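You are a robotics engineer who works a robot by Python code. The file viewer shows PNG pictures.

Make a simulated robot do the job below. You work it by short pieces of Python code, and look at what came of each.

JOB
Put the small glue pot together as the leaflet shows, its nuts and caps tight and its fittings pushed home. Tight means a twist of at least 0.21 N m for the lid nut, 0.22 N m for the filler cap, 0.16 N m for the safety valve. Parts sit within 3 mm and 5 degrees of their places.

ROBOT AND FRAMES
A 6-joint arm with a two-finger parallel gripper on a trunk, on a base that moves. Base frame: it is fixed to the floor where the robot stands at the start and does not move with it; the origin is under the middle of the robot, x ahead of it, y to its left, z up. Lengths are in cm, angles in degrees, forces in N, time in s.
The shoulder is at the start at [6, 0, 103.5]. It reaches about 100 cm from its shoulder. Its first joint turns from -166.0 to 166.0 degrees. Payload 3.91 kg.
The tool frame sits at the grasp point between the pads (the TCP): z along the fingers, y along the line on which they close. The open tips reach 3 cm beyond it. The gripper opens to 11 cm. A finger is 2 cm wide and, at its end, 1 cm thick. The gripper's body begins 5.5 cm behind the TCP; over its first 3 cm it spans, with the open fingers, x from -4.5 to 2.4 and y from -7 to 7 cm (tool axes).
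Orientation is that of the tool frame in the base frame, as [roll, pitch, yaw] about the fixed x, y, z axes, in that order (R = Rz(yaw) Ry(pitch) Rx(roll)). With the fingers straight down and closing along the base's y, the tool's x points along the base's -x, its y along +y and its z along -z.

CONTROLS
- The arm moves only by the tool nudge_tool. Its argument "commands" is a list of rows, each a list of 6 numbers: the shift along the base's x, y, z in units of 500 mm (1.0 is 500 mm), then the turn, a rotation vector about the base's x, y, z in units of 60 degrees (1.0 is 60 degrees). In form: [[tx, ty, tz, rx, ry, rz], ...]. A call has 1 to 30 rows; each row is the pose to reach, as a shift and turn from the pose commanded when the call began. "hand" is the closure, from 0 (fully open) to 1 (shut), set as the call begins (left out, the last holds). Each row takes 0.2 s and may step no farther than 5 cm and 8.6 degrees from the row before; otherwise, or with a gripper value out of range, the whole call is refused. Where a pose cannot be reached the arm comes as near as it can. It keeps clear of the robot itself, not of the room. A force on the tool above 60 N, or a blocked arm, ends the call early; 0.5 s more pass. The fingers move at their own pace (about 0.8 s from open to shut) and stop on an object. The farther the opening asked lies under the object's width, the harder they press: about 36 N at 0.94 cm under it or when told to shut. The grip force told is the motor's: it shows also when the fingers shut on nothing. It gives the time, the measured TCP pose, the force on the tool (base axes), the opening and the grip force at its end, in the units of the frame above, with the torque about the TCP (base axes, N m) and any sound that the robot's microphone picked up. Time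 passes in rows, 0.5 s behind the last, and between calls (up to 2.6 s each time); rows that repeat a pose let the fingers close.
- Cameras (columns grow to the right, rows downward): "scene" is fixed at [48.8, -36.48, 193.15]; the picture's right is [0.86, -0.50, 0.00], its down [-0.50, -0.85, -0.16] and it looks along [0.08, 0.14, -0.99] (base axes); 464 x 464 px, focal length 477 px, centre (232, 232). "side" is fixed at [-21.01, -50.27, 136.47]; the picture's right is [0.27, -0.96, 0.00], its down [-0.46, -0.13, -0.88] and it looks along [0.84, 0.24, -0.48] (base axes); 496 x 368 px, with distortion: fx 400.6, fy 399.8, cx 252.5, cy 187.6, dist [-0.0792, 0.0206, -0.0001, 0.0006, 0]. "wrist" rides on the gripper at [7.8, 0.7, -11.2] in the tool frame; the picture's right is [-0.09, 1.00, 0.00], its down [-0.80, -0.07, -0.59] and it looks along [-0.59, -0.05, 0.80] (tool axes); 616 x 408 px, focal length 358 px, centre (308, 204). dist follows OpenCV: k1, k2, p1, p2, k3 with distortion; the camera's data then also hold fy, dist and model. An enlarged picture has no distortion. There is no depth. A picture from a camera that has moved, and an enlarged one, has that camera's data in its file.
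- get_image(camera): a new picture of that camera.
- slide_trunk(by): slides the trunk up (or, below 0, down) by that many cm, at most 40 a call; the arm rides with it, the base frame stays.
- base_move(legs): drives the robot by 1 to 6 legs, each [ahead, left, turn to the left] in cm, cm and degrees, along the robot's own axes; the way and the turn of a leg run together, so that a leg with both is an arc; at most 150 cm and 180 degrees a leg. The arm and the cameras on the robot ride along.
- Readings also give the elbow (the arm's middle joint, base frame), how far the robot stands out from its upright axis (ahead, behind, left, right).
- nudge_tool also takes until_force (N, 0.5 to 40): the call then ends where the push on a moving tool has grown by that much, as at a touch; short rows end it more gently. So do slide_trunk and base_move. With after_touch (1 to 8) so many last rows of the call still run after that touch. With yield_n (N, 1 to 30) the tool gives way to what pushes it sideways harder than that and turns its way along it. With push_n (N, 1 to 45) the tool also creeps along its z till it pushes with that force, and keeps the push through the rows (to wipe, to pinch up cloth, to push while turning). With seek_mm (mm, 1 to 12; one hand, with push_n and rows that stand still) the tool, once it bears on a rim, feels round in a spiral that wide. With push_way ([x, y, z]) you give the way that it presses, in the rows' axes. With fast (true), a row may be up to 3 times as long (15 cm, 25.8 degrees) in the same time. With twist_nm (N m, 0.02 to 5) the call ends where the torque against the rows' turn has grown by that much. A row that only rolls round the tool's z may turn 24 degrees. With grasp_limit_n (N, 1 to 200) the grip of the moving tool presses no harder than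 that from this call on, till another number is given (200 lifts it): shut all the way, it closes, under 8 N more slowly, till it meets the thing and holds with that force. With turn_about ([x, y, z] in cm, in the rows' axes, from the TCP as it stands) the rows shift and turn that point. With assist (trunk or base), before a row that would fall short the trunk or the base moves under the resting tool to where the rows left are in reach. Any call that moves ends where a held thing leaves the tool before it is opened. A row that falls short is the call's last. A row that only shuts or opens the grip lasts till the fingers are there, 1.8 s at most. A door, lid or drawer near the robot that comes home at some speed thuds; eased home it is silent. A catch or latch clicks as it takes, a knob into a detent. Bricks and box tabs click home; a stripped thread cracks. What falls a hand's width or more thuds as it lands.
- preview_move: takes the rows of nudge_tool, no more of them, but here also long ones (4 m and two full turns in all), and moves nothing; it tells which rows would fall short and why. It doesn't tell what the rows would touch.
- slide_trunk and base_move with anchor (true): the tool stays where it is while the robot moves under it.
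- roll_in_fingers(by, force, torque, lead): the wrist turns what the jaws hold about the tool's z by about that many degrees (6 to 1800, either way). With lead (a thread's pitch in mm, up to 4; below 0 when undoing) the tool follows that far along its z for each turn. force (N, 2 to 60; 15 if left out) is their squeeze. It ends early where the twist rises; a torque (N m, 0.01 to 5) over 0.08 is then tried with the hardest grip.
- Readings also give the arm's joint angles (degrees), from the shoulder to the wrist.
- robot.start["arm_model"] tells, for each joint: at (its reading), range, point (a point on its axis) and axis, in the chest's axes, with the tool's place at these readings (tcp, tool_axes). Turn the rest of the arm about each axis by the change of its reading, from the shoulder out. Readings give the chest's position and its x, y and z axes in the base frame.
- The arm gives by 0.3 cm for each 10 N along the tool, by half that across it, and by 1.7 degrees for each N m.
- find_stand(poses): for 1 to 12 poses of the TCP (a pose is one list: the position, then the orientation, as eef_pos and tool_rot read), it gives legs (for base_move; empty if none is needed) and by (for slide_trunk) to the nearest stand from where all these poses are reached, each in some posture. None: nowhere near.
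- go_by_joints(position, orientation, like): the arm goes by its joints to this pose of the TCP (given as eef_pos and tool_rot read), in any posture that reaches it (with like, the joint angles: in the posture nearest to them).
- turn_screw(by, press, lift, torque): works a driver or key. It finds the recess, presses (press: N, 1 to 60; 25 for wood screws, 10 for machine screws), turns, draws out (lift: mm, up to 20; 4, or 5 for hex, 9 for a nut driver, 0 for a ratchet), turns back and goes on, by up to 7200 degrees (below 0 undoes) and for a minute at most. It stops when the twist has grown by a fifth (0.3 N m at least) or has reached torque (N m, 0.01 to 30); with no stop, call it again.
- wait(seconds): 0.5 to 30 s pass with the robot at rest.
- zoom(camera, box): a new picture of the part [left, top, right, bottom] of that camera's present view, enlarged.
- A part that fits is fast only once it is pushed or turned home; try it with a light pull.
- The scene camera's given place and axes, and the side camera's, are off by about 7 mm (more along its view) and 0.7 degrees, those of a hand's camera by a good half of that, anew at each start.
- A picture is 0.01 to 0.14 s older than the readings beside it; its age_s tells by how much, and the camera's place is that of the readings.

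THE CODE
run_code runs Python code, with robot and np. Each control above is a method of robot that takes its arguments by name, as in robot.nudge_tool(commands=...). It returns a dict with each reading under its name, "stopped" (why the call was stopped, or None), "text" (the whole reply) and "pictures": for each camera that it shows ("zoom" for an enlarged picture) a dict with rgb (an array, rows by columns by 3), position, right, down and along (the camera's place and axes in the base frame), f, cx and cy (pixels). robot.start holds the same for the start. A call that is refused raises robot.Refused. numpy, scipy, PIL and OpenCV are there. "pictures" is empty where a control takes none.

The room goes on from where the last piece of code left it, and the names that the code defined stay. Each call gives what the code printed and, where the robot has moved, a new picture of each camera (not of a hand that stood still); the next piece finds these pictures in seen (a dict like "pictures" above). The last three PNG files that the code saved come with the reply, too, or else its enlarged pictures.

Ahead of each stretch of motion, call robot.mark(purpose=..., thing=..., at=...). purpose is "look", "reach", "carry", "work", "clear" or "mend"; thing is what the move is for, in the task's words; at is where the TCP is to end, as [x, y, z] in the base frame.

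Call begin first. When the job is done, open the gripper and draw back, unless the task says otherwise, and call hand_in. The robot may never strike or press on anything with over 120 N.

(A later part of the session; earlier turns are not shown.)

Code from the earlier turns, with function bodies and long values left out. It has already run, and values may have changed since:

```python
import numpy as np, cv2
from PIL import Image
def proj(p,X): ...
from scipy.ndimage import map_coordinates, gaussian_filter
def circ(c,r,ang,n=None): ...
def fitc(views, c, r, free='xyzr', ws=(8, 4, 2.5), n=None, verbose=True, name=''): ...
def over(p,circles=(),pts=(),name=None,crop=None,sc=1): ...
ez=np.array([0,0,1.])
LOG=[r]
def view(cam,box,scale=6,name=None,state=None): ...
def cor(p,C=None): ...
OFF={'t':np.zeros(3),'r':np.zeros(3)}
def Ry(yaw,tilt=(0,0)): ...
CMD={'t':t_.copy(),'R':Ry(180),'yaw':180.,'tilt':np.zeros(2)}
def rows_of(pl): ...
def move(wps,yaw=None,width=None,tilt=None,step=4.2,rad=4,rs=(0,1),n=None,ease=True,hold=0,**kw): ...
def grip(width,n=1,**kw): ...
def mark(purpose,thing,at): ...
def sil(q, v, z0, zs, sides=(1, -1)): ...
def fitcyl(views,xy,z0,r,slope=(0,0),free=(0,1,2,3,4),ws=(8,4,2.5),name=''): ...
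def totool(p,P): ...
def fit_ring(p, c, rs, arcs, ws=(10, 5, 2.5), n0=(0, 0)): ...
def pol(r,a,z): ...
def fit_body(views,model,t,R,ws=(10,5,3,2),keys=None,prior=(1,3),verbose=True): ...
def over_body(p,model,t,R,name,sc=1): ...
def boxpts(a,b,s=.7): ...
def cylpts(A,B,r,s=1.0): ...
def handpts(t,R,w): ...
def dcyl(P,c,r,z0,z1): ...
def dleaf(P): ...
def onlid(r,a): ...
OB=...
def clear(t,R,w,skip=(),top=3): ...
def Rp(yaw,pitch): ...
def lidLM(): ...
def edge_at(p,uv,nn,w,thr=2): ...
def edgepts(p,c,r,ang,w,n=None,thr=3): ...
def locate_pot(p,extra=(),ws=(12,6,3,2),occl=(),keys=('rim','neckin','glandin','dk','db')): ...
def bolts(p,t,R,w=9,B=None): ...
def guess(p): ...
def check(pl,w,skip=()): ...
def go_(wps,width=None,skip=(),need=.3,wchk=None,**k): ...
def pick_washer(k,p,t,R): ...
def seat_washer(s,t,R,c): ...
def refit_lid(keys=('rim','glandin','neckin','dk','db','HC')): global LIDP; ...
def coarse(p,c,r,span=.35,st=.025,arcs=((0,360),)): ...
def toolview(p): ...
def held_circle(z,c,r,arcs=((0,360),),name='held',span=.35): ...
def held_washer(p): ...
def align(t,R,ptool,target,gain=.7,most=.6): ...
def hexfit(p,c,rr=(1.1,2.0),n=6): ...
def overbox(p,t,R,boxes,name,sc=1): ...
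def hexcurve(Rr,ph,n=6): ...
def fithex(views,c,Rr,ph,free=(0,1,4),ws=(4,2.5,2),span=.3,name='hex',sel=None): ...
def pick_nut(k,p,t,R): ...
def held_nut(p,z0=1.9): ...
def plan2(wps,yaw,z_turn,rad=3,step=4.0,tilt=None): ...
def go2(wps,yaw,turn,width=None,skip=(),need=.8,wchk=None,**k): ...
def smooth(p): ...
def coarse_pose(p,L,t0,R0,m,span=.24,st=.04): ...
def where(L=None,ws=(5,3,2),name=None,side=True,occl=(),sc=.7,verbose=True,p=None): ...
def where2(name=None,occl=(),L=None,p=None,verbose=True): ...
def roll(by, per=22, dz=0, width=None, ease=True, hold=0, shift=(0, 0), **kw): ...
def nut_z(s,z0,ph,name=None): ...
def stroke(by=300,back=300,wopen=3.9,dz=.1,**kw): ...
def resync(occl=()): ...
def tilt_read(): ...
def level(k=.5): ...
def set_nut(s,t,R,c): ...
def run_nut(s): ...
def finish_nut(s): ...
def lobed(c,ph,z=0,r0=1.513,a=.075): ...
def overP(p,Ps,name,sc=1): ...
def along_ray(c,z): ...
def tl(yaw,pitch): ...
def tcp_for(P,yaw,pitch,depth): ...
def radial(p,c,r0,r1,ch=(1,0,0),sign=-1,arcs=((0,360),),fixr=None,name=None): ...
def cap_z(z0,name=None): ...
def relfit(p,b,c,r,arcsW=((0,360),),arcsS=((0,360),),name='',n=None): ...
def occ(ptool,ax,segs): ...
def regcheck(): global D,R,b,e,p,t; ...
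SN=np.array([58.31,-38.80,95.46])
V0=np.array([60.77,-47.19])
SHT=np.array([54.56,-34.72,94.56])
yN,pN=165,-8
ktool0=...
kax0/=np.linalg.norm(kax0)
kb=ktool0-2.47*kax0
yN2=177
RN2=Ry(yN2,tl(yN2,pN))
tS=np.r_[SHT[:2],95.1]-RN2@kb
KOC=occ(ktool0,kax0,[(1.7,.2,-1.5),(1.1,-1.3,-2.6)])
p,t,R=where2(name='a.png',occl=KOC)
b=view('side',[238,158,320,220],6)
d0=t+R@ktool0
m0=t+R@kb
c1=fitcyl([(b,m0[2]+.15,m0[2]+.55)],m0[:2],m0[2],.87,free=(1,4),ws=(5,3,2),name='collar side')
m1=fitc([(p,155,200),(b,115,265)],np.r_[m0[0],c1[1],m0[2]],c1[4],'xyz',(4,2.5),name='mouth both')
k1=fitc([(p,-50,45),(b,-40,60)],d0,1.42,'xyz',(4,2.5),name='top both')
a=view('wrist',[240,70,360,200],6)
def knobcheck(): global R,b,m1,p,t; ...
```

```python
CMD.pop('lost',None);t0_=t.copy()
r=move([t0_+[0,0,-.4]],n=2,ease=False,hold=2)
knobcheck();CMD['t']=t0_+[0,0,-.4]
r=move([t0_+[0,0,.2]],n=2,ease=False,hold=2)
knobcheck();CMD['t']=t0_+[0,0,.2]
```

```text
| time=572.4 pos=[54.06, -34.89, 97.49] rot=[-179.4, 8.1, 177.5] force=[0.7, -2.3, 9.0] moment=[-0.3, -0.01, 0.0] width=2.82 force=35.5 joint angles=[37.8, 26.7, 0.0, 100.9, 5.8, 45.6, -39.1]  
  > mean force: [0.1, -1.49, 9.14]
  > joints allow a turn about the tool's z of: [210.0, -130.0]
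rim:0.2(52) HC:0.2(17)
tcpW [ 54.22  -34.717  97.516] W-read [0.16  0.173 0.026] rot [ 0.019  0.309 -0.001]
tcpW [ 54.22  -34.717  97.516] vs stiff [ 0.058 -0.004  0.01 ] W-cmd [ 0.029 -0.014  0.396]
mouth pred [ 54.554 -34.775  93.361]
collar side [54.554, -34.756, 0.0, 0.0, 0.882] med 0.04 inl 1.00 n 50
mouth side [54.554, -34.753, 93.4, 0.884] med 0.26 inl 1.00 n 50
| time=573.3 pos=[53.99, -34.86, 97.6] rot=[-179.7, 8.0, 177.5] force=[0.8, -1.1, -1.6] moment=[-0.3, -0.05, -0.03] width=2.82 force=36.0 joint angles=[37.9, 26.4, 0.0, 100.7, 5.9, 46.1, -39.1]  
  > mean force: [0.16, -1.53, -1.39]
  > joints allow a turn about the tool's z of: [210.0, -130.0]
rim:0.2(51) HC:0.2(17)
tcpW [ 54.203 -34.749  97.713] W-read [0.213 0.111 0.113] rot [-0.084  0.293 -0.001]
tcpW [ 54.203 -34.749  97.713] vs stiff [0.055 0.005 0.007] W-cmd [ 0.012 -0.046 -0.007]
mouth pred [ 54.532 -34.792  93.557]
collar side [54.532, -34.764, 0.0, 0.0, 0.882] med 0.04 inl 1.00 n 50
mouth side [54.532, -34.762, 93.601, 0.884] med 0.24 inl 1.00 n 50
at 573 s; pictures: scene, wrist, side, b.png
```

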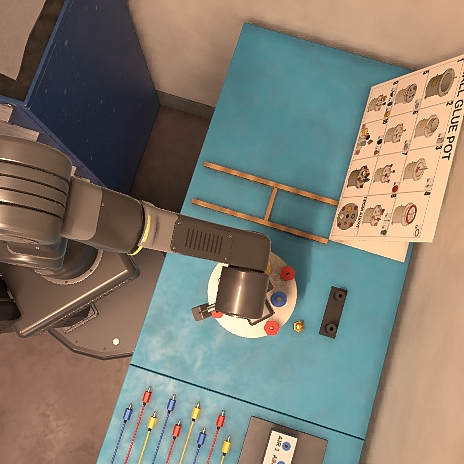

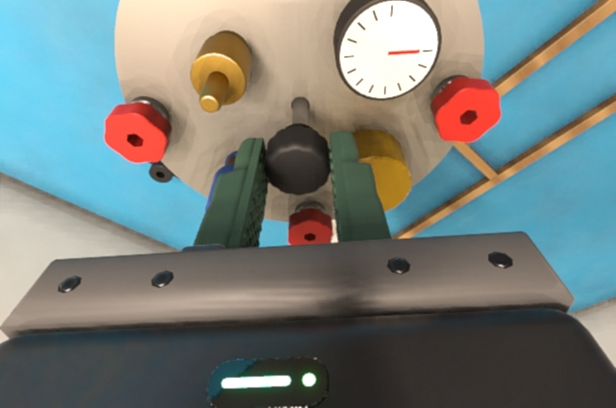

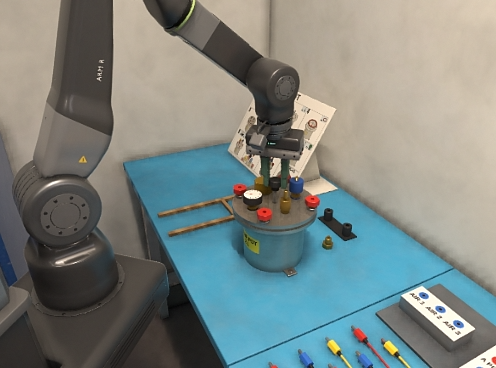

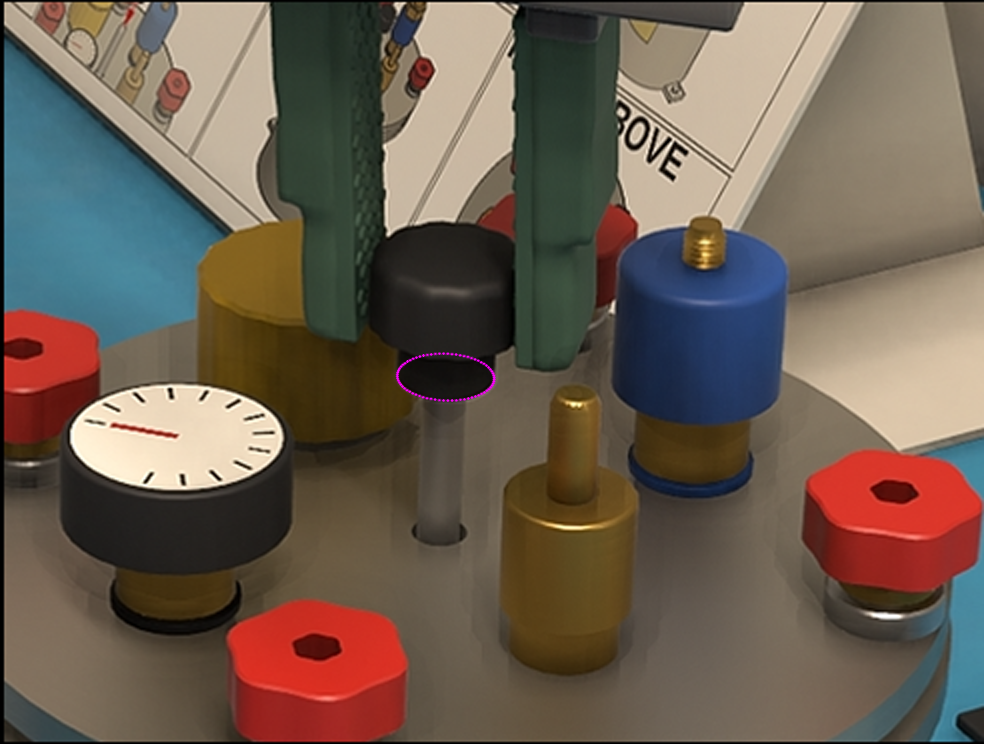

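```python
r=move([t0_+[0,0,-.35]],n=2,ease=False,hold=1)
knobcheck();CMD['t']=t0_+[0,0,-.35]
mark('clear','knob',t0_+[0,0,3])
r=move([t0_],n=1,ease=False,hold=2,width=3.9)
p,t,R=where2(occl=KOC);CMD['t']=t.copy()
b=view('side',[238,158,320,220],6)
c1=fitcyl([(b,93.55,93.95)],[54.55,-34.75],93.4,.87,free=(1,4),ws=(5,3,2),name='collar side')
m1=fitc([(b,115,265)],np.r_[54.55,c1[1],93.4],.884,'yz',(4,2.5),name='mouth side')
over(b,[m1],name='b.png',sc=2)
```

```text
| time=574.1 pos=[54.16, -34.88, 97.48] rot=[-179.6, 7.9, 177.5] force=[-0.7, -1.1, 10.4] moment=[-0.22, 0.07, -0.01] width=2.82 force=36.1 joint angles=[37.7, 26.8, 0.0, 100.7, 5.7, 45.8, -38.9]  
  > joints allow a turn about the tool's z of: [210.0, -130.0]
rim:0.2(52) HC:0.2(16)
tcpW [ 54.263 -34.708  97.525] W-read [0.103 0.172 0.045] rot [-0.11   0.289  0.006]
tcpW [ 54.263 -34.708  97.525] vs stiff [0.056 0.013 0.007] W-cmd [ 0.073 -0.005  0.355]
mouth pred [ 54.585 -34.76   93.368]
collar side [54.585, -34.742, 0.0, 0.0, 0.881] med 0.04 inl 1.00 n 50
mouth side [54.585, -34.739, 93.413, 0.884] med 0.29 inl 1.00 n 50
| time=574.8 pos=[54.15, -34.85, 97.51] rot=[-179.8, 8.2, 177.4] force=[-0.3, -0.4, 0.0] moment=[0.0, 0.03, 0.03] width=3.91 force=0.0 joint angles=[38.0, 26.7, 0.0, 100.6, 6.4, 46.1, -39.6]  
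  > mean force: [-0.13, -0.19, 0.23]
  > joints allow a turn about the tool's z of: [210.0, -130.0]
rim:0.2(49) HC:0.3(16)
tcpW [ 54.247 -34.686  97.548] W-read [0.097 0.164 0.038] rot [ 0.138  0.339 -0.003]
tcpW [ 54.247 -34.686  97.548] vs stiff [ 0.059 -0.017  0.01 ] W-cmd [0.056 0.017 0.028]
collar side [54.55, -34.745, 0.0, 0.0, 0.882] med 0.07 inl 1.00 n 50
mouth side [54.55, -34.74, 93.422, 0.884] med 0.24 inl 1.00 n 50
at 575 s; pictures: scene, wrist, side, b.png
```

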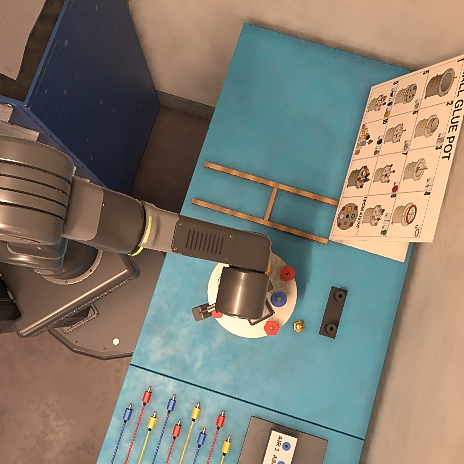

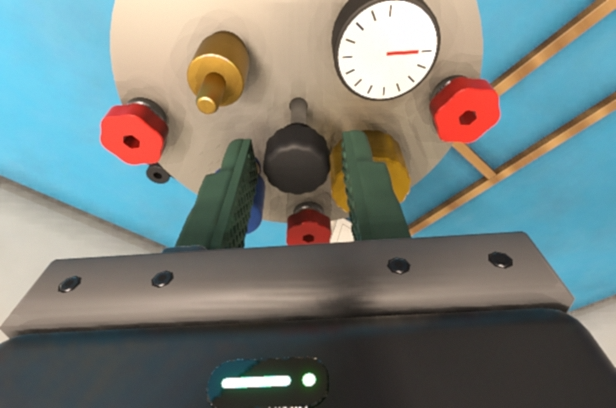

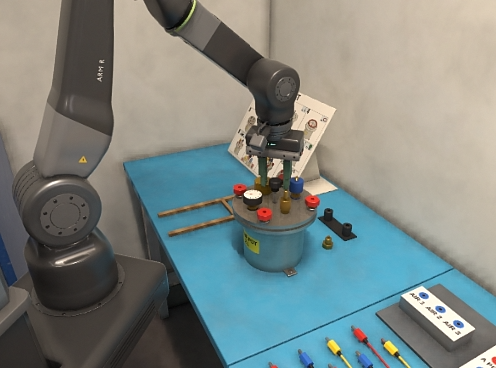

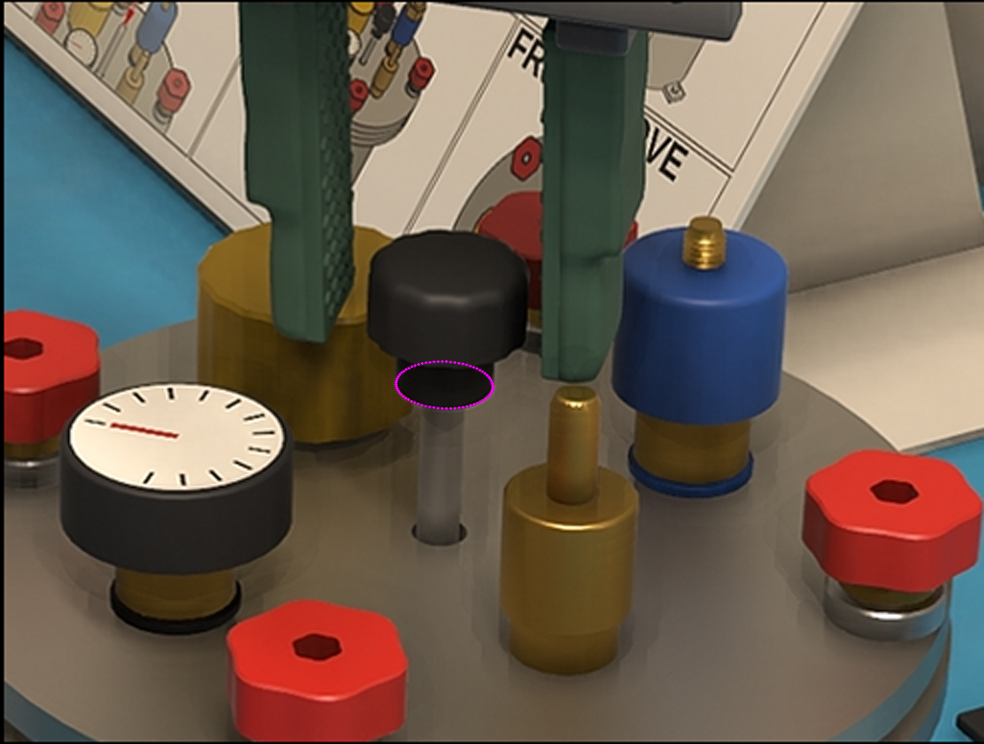

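```python
OB['knob']=(np.array([54.55,-34.74]),1.55,93.3,95.95)
bv=view('side',[290,212,372,274],6);sv=view('scene',[262,288,339,365],6)
vt=fitc([bv,sv],np.r_[V0,79.2],.3,'xyzr',(4,2.5,2),name='valve tip')
vc=fitc([bv,sv],np.r_[vt[:2],78.6],.8,'xyzr',(4,2.5,2),name='valve cyl top')
best=[]
for ph in range(0,60,4):
  for z in (77.0,77.1,77.2,77.3):
    for Rr in (1.3,1.35,1.4):
      sc=0
      for p_ in (bv,sv):
        if 'sm' not in p_: p_['sm']=gaussian_filter(p_['rgb'].astype(np.float32),(1,1,0))
        S=lambda r_:np.stack([map_coordinates(p_['sm'][...,k],proj(cor(p_),hexcurve(r_,ph)[0]+np.r_[vt[:2],z])[:,::-1].T-.5,order=1) for k in range(3)],-1)
        sc+=np.sqrt(np.linalg.norm(S(Rr+.05)-S(Rr-.05),axis=1)).mean()
      best.append((sc,ph,z,Rr))
best.sort(reverse=True);print(best[:3]);_,ph,z,Rr=best[0]
vh=fithex([bv,sv],np.r_[vt[:2],z],Rr,ph,free=(0,1,2,3,4),span=0)
def drawP(p_,Ps,name,box,sc):
    im=Image.fromarray(p_['rgb']).crop(box).resize((int((box[2]-box[0])*sc),int((box[3]-box[1])*sc)),Image.BICUBIC);a_=np.array(im)
    for P in Ps:
        for u in (proj(cor(p_),P)-box[:2])*sc: cv2.circle(a_,(int(u[0]),int(u[1])),1,(255,0,255),-1)
    if name: Image.fromarray(a_).save(name)
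    return a_
an=np.linspace(0,6.28,40);Ps=[hexcurve(vh[3],vh[4])[0]+vh[:3],hexcurve(vh[3],vh[4])[0]+np.r_[vh[:2],76.03],circ(vt[:3],vt[3],an),circ(vc[:3],vc[3],an)]
Image.fromarray(np.hstack([drawP(bv,Ps,None,(160,120,300,260),4),drawP(sv,Ps,None,(150,160,290,300),4)])).save('a.png')
```

```text
valve tip [60.744, -47.235, 79.219, 0.295] med 0.17 inl 0.93 n 227
valve cyl top [60.785, -47.264, 78.541, 0.761] med 0.29 inl 0.83 n 218
[(np.float32(15.137459), 52, 77.3, 1.35), (np.float32(15.135935), 56, 77.3, 1.35), (np.float32(14.813412), 0, 77.3, 1.35)]
hex [60.703, -47.221, 77.284, 1.307, 54.899] med 0.24 n 48
at 575 s; pictures: a.png
```

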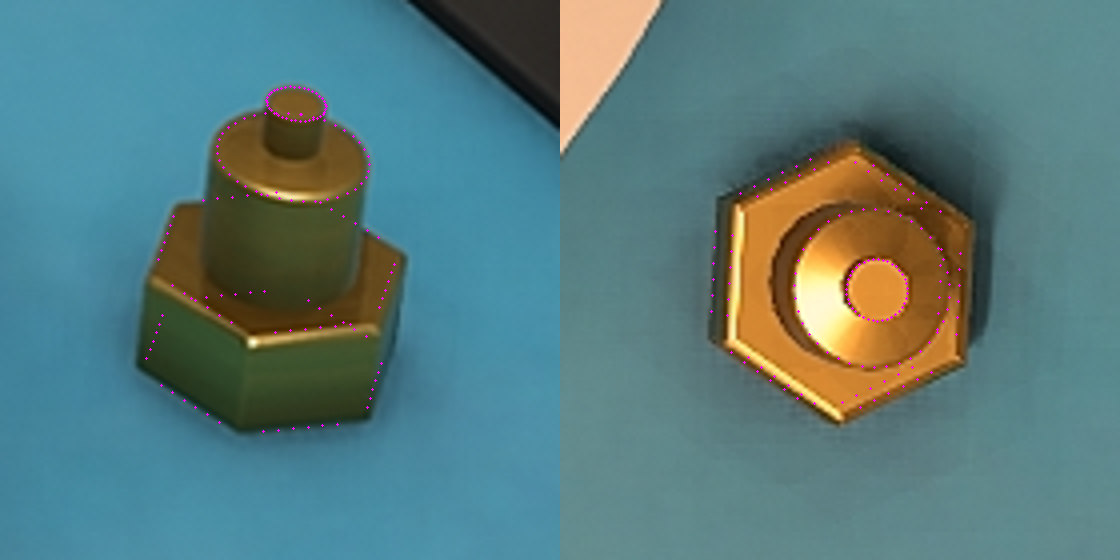

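```python
V0=np.array([60.75,-47.22]);yV,pV=295,-8;RV=Ry(yV,tl(yV,pV));Vc=np.r_[V0,76.87];tV=tcp_for(Vc,yV,pV,2.6)+RV@[.1,0,0];preV=tV-4.6*RV[:,2]
OB['valve']=(V0,1.4,76,79.25)
wps=[t-3.2*RN2[:,2],[61,-48.5,101.2],preV-11*RV[:,2],preV]
pl=plan2(wps,yV,(0.1,0.62),rad=3,tilt=tl(yV,pV));check(pl,3.9,('knob',))
print([clear(q,Ry(y,tt),3.9,('knob',),1)[0][0] for q,y,tt in pl]);print([clear(tV-s*RV[:,2],RV,3.9,('valve',),2)[0] for s in (4,3,2,1,0)])
print(tV,preV)
print(robot.preview_move(commands=rows_of(pl+[(tV-2*RV[:,2],yV,tl(yV,pV)),(tV,yV,tl(yV,pV))]))['text'])
print([clear(q,Ry(y,tt),3.9,(),1)[0][0] for q,y,tt in pl[:6]])
Image.fromarray(bv['rgb']).save('a.png')
```

```text
clearance [((1.6, 'finger', 'dipnip'), 0), ((1.9, 'finger', 'valve'), 20), ((2.6, 'body', 'flange'), 19)] rows 21
[(1.6, 'finger', 'dipnip'), (2.9, 'finger', 'shaft'), (2.7, 'finger', 'regstud'), (2.7, 'finger', 'regstud'), (2.9, 'finger', 'regstud'), (2.8, 'finger', 'regstud'), (2.7, 'finger', 'regstud'), (2.9, 'finger', 'regstud'), (3.4, 'finger', 'regstud'), (4.0, 'finger', 'reg'), (4.7, 'finger', 'reg'), (5.7, 'finger', 'reg'), (5.9, 'finger', 'nutC'), (6.0, 'finger', 'nutC'), (5.9, 'finger', 'nutC'), (5.8, 'finger', 'nutC'), (5.8, 'finger', 'flange'), (5.2, 'finger', 'flange'), (3.8, 'body', 'nutC'), (2.6, 'body', 'flange'), (1.9, 'finger', 'valve')]
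[[(1.8, 'body', 'flange'), (2.6, 'body', 'nutC')], [(1.7, 'body', 'flange'), (2.5, 'body', 'nutC')], [(1.5, 'body', 'flange'), (2.5, 'body', 'nutC')], [(1.5, 'body', 'flange'), (2.5, 'body', 'nutC')], [(1.5, 'body', 'flange'), (2.5, 'body', 'nutC')]]
[ 60.945 -47.638  79.431] [ 61.215 -48.218  83.986]
every row is in reach
[(0.4, 'finger', 'knob'), (1.5, 'finger', 'knob'), (1.7, 'finger', 'knob'), (1.8, 'finger', 'knob'), (1.9, 'finger', 'knob'), (2.5, 'finger', 'knob')]
at 575 s; pictures: scene, wrist, side, a.png
```

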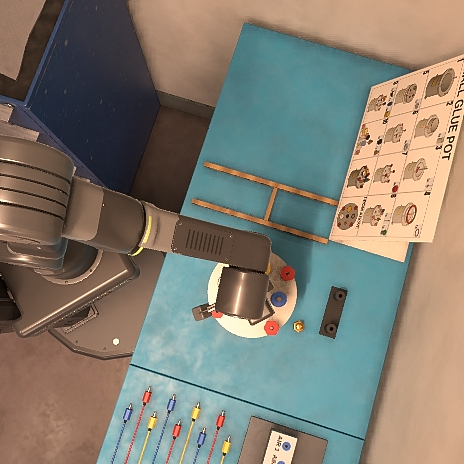

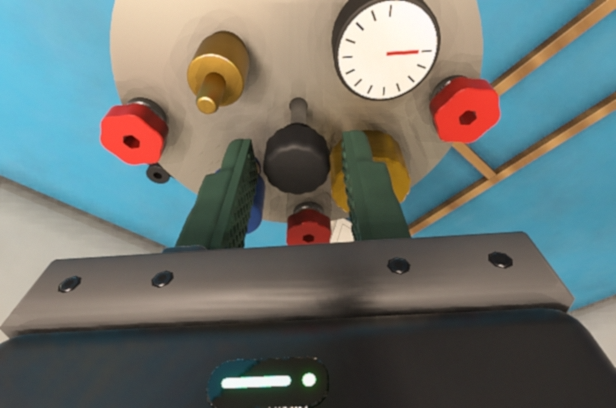

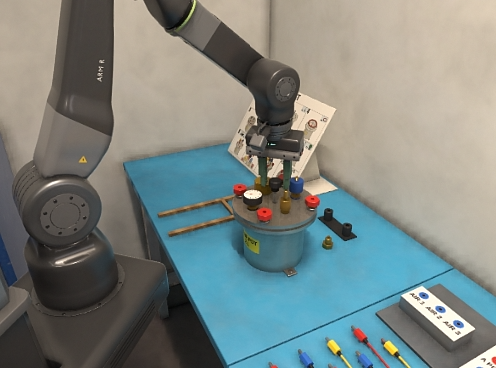

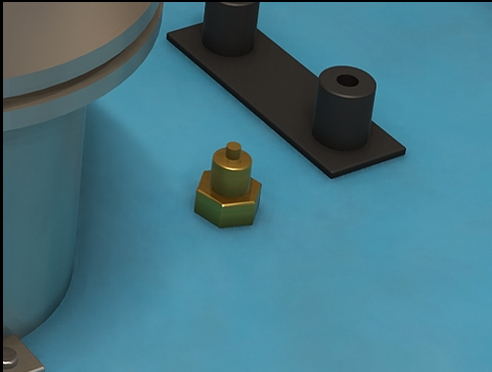

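```python
mark('reach','safety valve',tV)
r=go2([t-3.8*RN2[:,2],[61,-48.5,101.4],preV-11*RV[:,2],preV],yV,(0.11,0.62),skip=('knob',),need=1.0,rad=2.6,tilt=tl(yV,pV))
LV={'vtip':np.r_[V0,79.22,.295],'vcyl':np.r_[V0,78.56,.77]}
p,t,R=where(L=LV,name='a.png')
b=view('side',[280,165,362,260],6);Image.fromarray(b['rgb']).resize((738,855)).save('b.png')
```

```text
clearance [((1.6, 'finger', 'dipnip'), 0), ((1.9, 'finger', 'valve'), 20), ((2.7, 'body', 'flange'), 19)] rows 21
| time=579.5 pos=[60.91, -48.4, 83.88] rot=[180.0, 8.3, -64.6] force=[-0.6, -0.6, 0.0] moment=[0.01, -0.02, 0.01] width=3.91 force=0.1 joint angles=[43.9, 58.5, 0.0, 68.2, 3.3, 60.8, -161.1]  
  > joints allow a turn about the tool's z of: [330.0, -10.0]
vtip:0.3(22) vcyl:0.6(13) bolts None
tcpW [ 61.165 -48.286  83.893] -guess [ 0.051 -0.174 -0.161 -0.009 -0.003  0.   ] W-cmd [-0.05  -0.068 -0.093] rot [0.262 0.125 0.4  ]
at 579 s; pictures: scene, wrist, side, a.png, b.png
```

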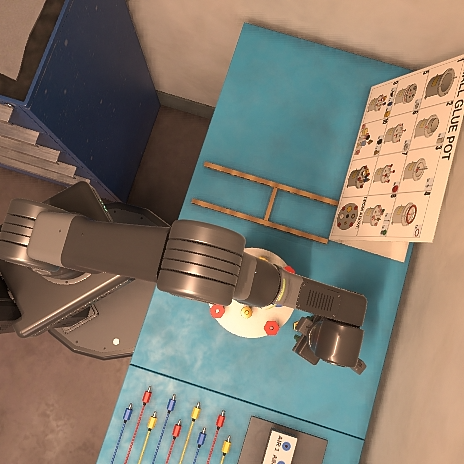

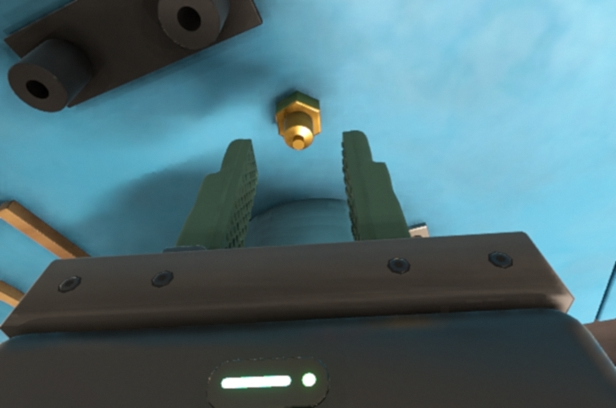

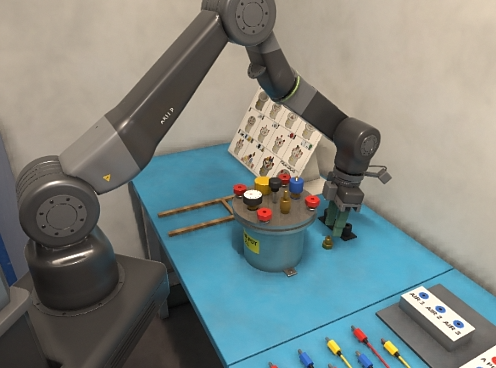

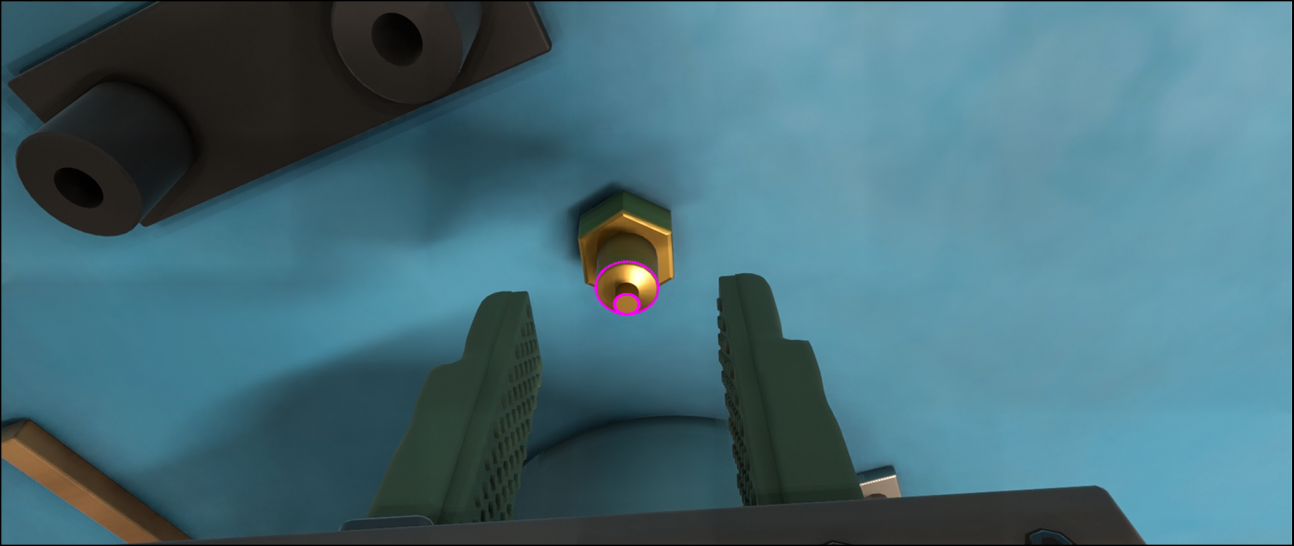

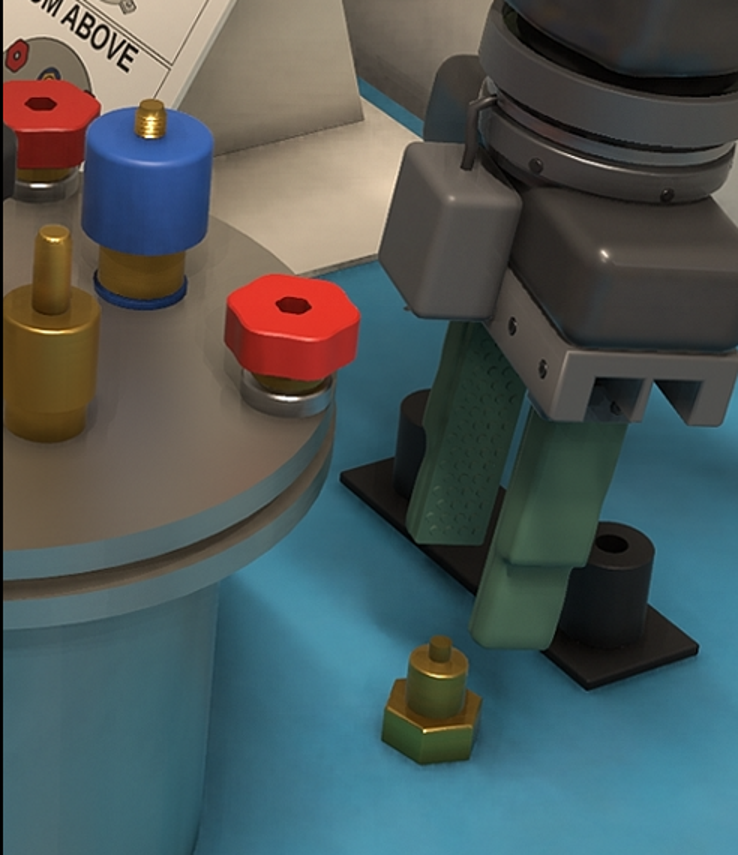

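```python
CMD['t']=t+[-.02,.05,.05]
r=move([tV+[0,0,.03]],n=5,ease=False,until_force=5)
p,t,R=where(L=LV,name='a.png')
print('valve in tool',R.T@(Vc-t), 'read+off',np.array(r['eef_pos'])+OFF['t'])
b=view('side',[290,212,372,274],6)
def fingerbox(t,R,w,s): 
    return np.vstack([np.c_[np.linspace(-1,1,20),np.full(20,s*(w/2+yy)),np.full(20,3.1)] for yy in (0,1)])@R.T+t
drawP(b,[fingerbox(t,R,3.91,1),fingerbox(t,R,3.91,-1),hexcurve(1.38,55)[0]+np.r_[V0,76.03]],'b.png',(110,60,360,290),4);
```

```text
| time=581.7 pos=[60.93, -47.69, 79.23] rot=[180.0, 8.3, -64.6] force=[0.0, -0.4, 0.2] moment=[0.0, -0.02, -0.01] width=3.91 force=0.1 joint angles=[43.5, 62.7, 0.0, 69.1, 3.5, 55.8, -161.0]  
  > joints allow a turn about the tool's z of: [330.0, -10.0]
vtip:0.2(21) vcyl:0.5(13) bolts None
tcpW [ 61.12  -47.599  79.301] -guess [ 0.071 -0.12  -0.142 -0.    -0.001  0.   ] W-cmd [ 0.175  0.039 -0.16 ] rot [0.271 0.127 0.4  ]
valve in tool [-0.145  0.171  2.478] read+off [ 61.06 -47.54  79.35]
at 582 s; pictures: scene, wrist, side, a.png, b.png
```

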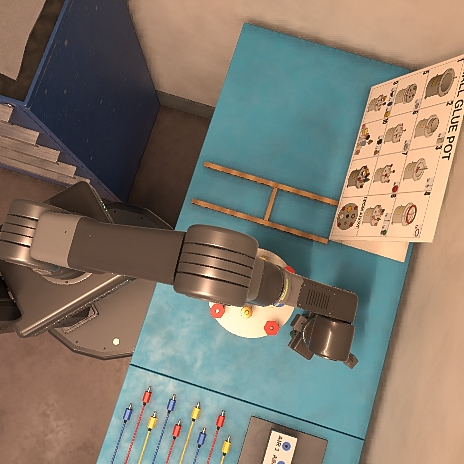

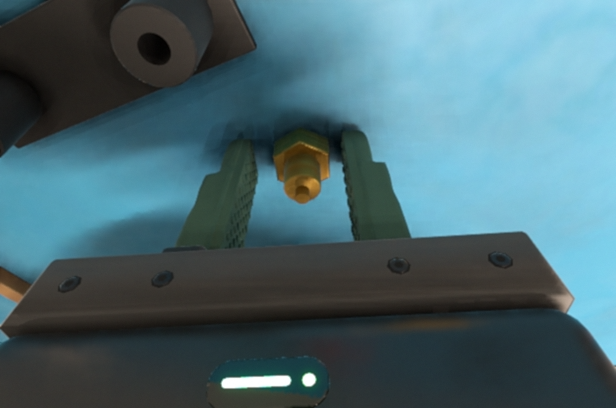

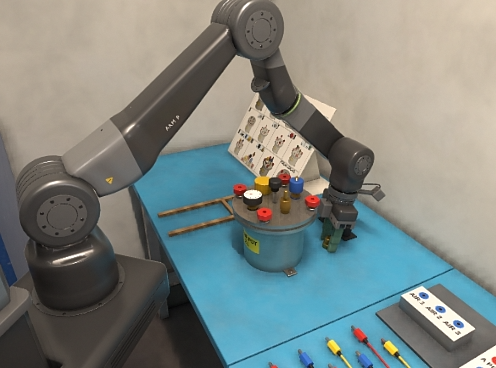

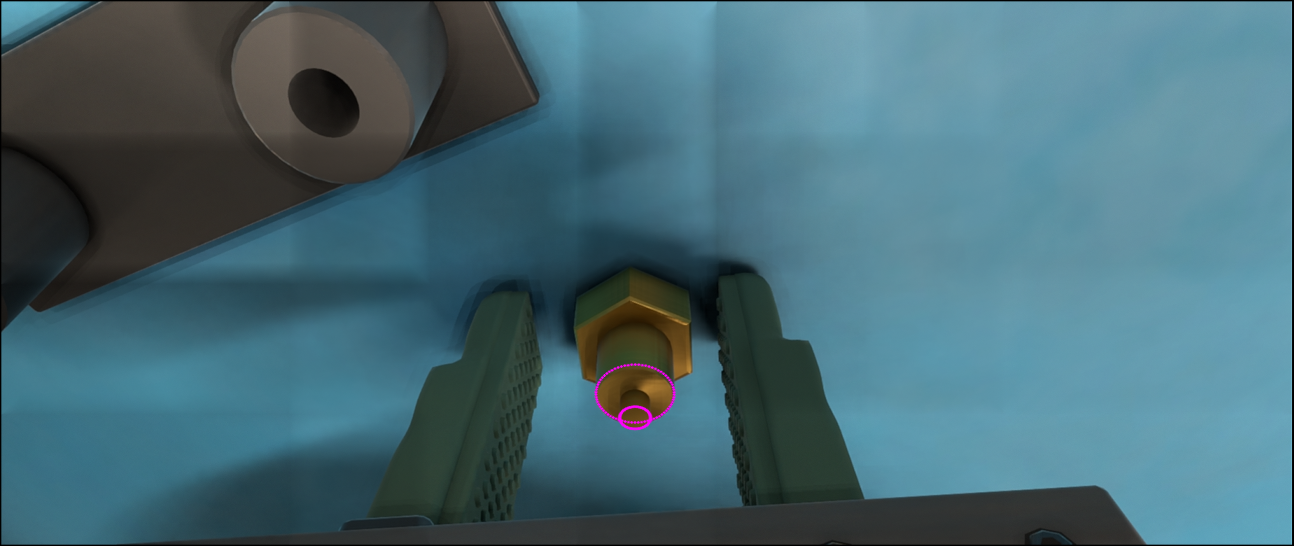

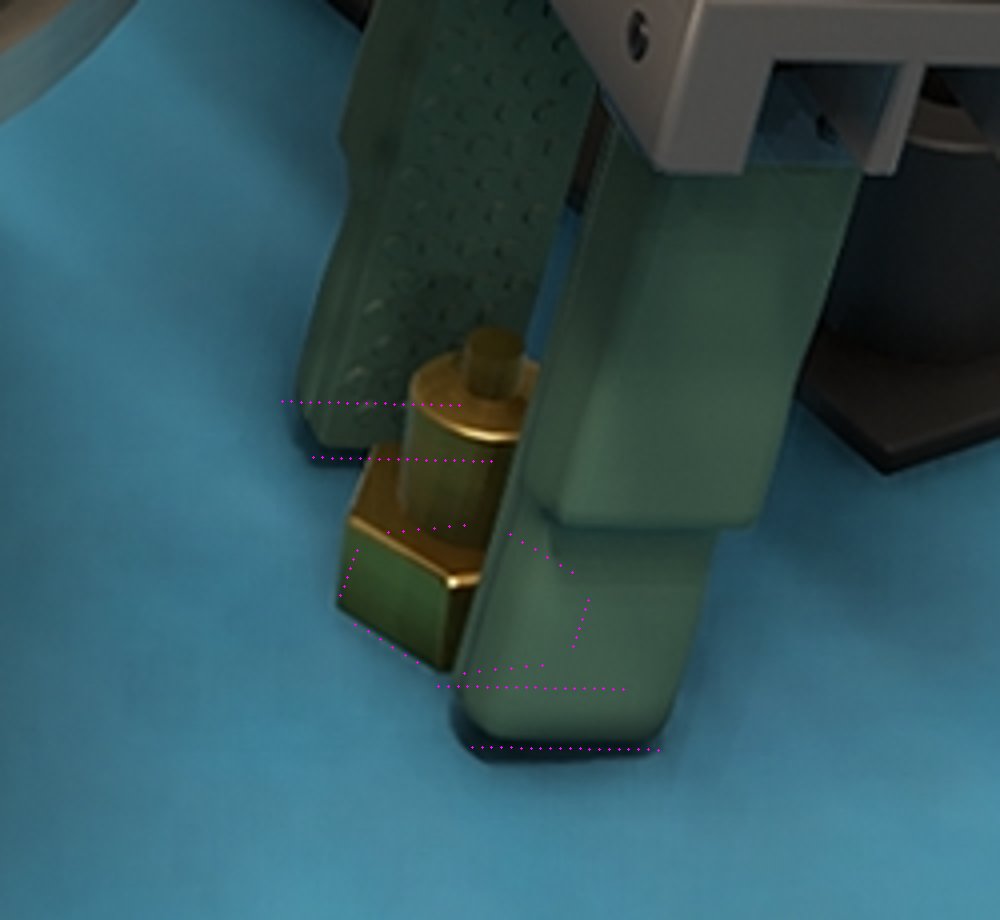

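```python
CMD['t']=t.copy()
r=move([t+.08*R[:,1]+[0,0,.04]],width=0,n=1,ease=False,hold=3)
if r['grasp_force']<30: r=grip(0)
p,t,R=where(L=LV,name='a.png');CMD['t']=t.copy()
vtool0=R.T@(LV['vtip'][:3]-t);vax0=R.T@ez;print(vtool0,vax0)
b=view('side',[290,212,372,274],6)
drawP(b,[fingerbox(t,R,r['gripper_width'],1),fingerbox(t,R,r['gripper_width'],-1),hexcurve(1.38,55)[0]+np.r_[V0,76.03],circ(LV['vtip'][:3],.3,an)],'b.png',(110,60,360,290),4);
```

```text
| time=583.1 pos=[60.86, -47.72, 79.44] rot=[180.0, 8.3, -64.6] force=[-0.4, 0.6, 0.7] moment=[0.0, 0.01, 0.01] width=2.7 force=36.2 joint angles=[43.5, 62.6, 0.0, 69.1, 3.5, 56.0, -161.0]  
  > mean force: [0.15, 0.17, -0.05]
  > joints allow a turn about the tool's z of: [330.0, -10.0]
vtip:0.2(18) vcyl:0.5(14) bolts None
tcpW [ 60.982 -47.67   79.362] -guess [-0.026 -0.166 -0.139 -0.001  0.     0.   ] W-cmd [-0.066 -0.037  0.021] rot [0.27  0.128 0.4  ]
[-0.48   0.016  0.214] [-0.144  0.    -0.99 ]
at 583 s; pictures: scene, wrist, side, a.png, b.png
```

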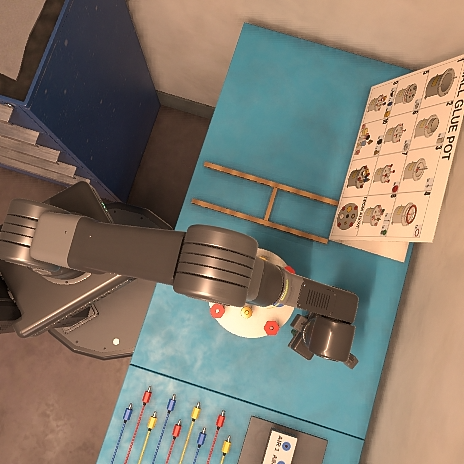

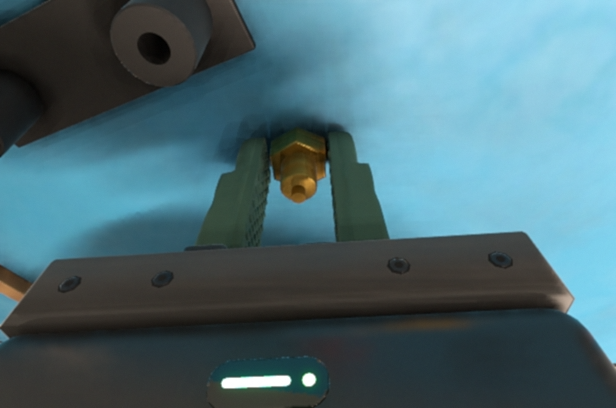

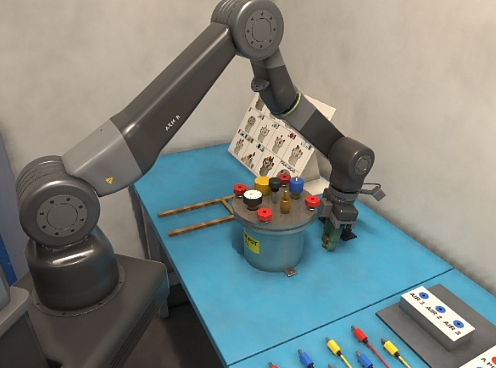

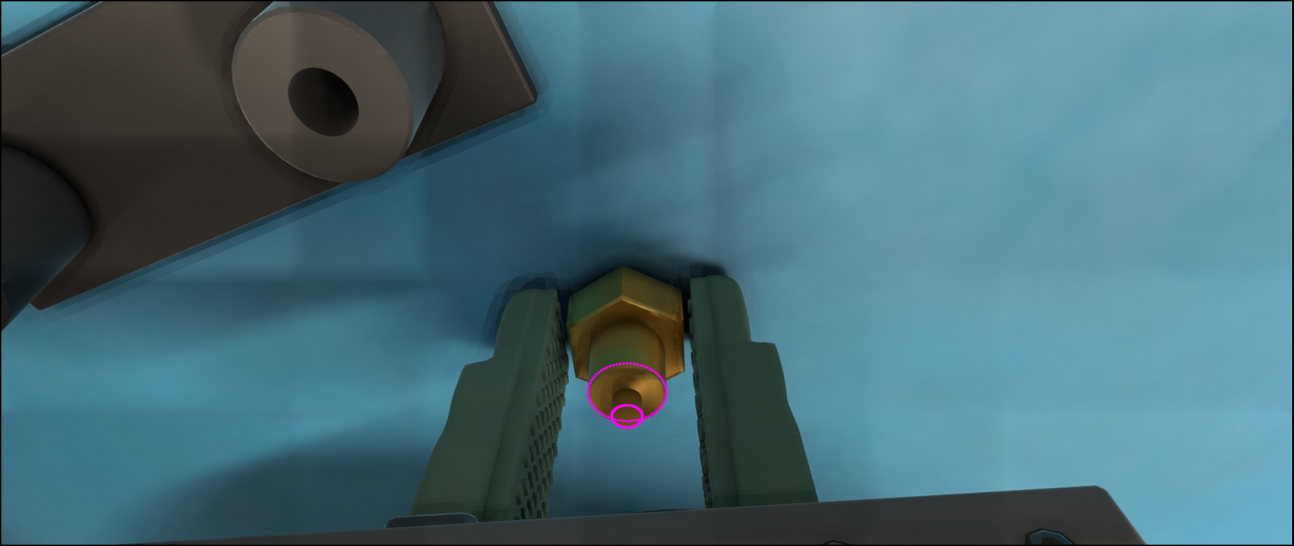

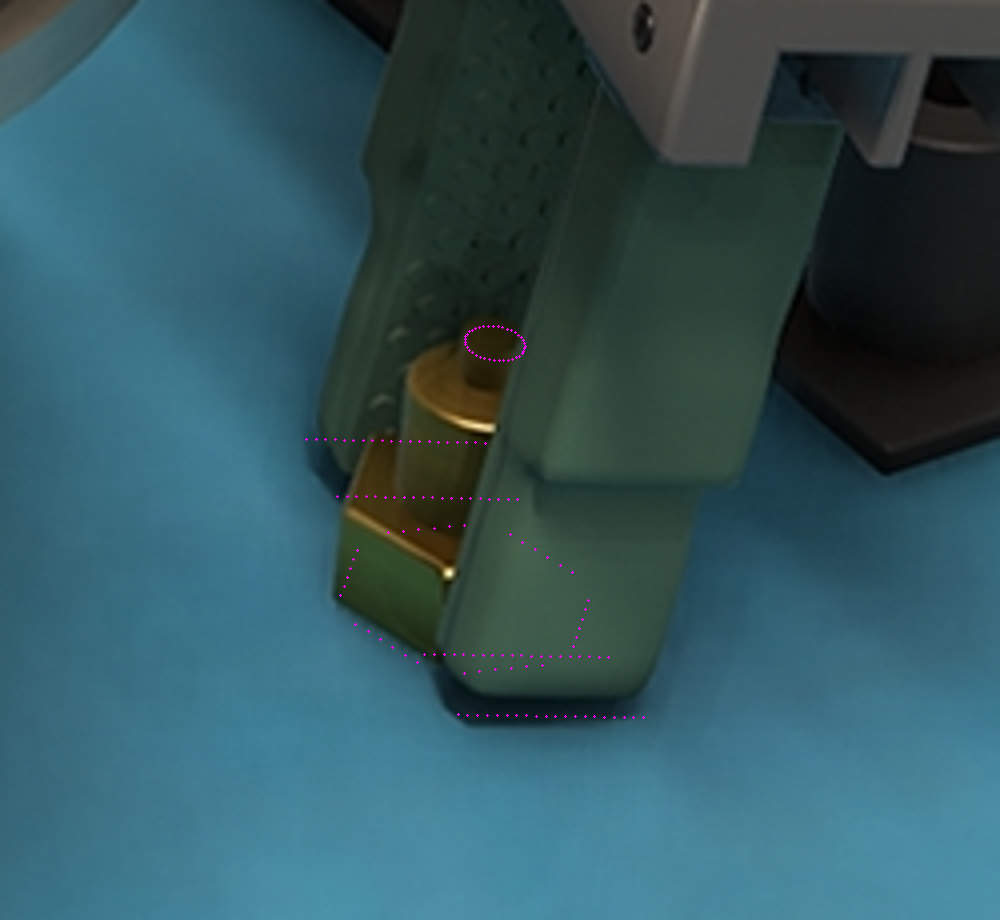

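```python
t=np.array(LOG[-1]['eef_pos'])+OFF['t'];CMD['t']=t.copy();OB.pop('valve')
vtool0=np.array([-.51,0.0,.27]);vax0=np.array([-.144,0,-.9896]);vb=vtool0-3.19*vax0
yV2=220;RV2=Ry(yV2,tl(yV2,pV));tU=np.r_[SN[:2],96.05]-RV2@vb;print(tU)
print([(y,clear(np.r_[SN[:2],95.0]-Ry(y,tl(y,pV))@vb,Ry(y,tl(y,pV)),3.6,('regstud','reg'),1)[0][0]) for y in range(220,-50,-20)])
mark('carry','safety valve',tU-[0,0,.9])
VOC=occ(vtool0,vax0,[(.5,.15,-.8),(1.0,-.5,-2.0),(1.6,-1.8,-3.3)])
r=go2([t-21.6*RV[:,2],np.r_[tU[:2],101.6],tU],yV2,(0.5,.93),skip=(),need=.7,rad=2.2,step=4,wchk=2.7,tilt=tl(yV2,pV))
p,t,R=where2(name='a.png',occl=VOC)
b=view('side',[256,150,338,212],6);Image.fromarray(b['rgb']).resize((984,744)).save('b.png')
```

```text
[ 57.906 -39.139  99.436]
[(220, (1.2, 'finger', 'knob')), (200, (0.9, 'finger', 'knob')), (180, (1.3, 'finger', 'knob')), (160, (2.2, 'finger', 'knob')), (140, (2.9, 'finger', 'knob')), (120, (2.7, 'finger', 'knob')), (100, (1.9, 'finger', 'knob')), (80, (1.1, 'finger', 'knob')), (60, (1.0, 'finger', 'knob')), (40, (1.2, 'finger', 'knob')), (20, (1.1, 'finger', 'knob')), (0, (1.6, 'finger', 'knob')), (-20, (2.5, 'finger', 'knob')), (-40, (2.8, 'finger', 'nutB'))]
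clearance [((1.4, 'body', 'flange'), 0), ((1.4, 'finger', 'regstud'), 15), ((1.8, 'body', 'flange'), 1)] rows 16
| time=586.7 pos=[57.78, -39.36, 99.42] rot=[179.8, 7.9, -139.6] force=[0.0, -0.3, -0.2] moment=[0.0, 0.04, -0.02] width=2.7 force=35.8 joint angles=[41.1, 33.0, 0.0, 85.8, 9.1, 60.4, -86.0]  
  > joints allow a turn about the tool's z of: [250.0, -80.0]
rim:0.2(41) HC:0.3(16)
tcpW [ 57.796 -39.291  99.418] W-read [ 0.016  0.069 -0.002] rot [-0.106  0.068 -0.003]
tcpW [ 57.796 -39.291  99.418] vs stiff [0.008 0.006 0.006] W-cmd [-0.111 -0.152 -0.019]
at 587 s; pictures: scene, wrist, side, a.png, b.png
```

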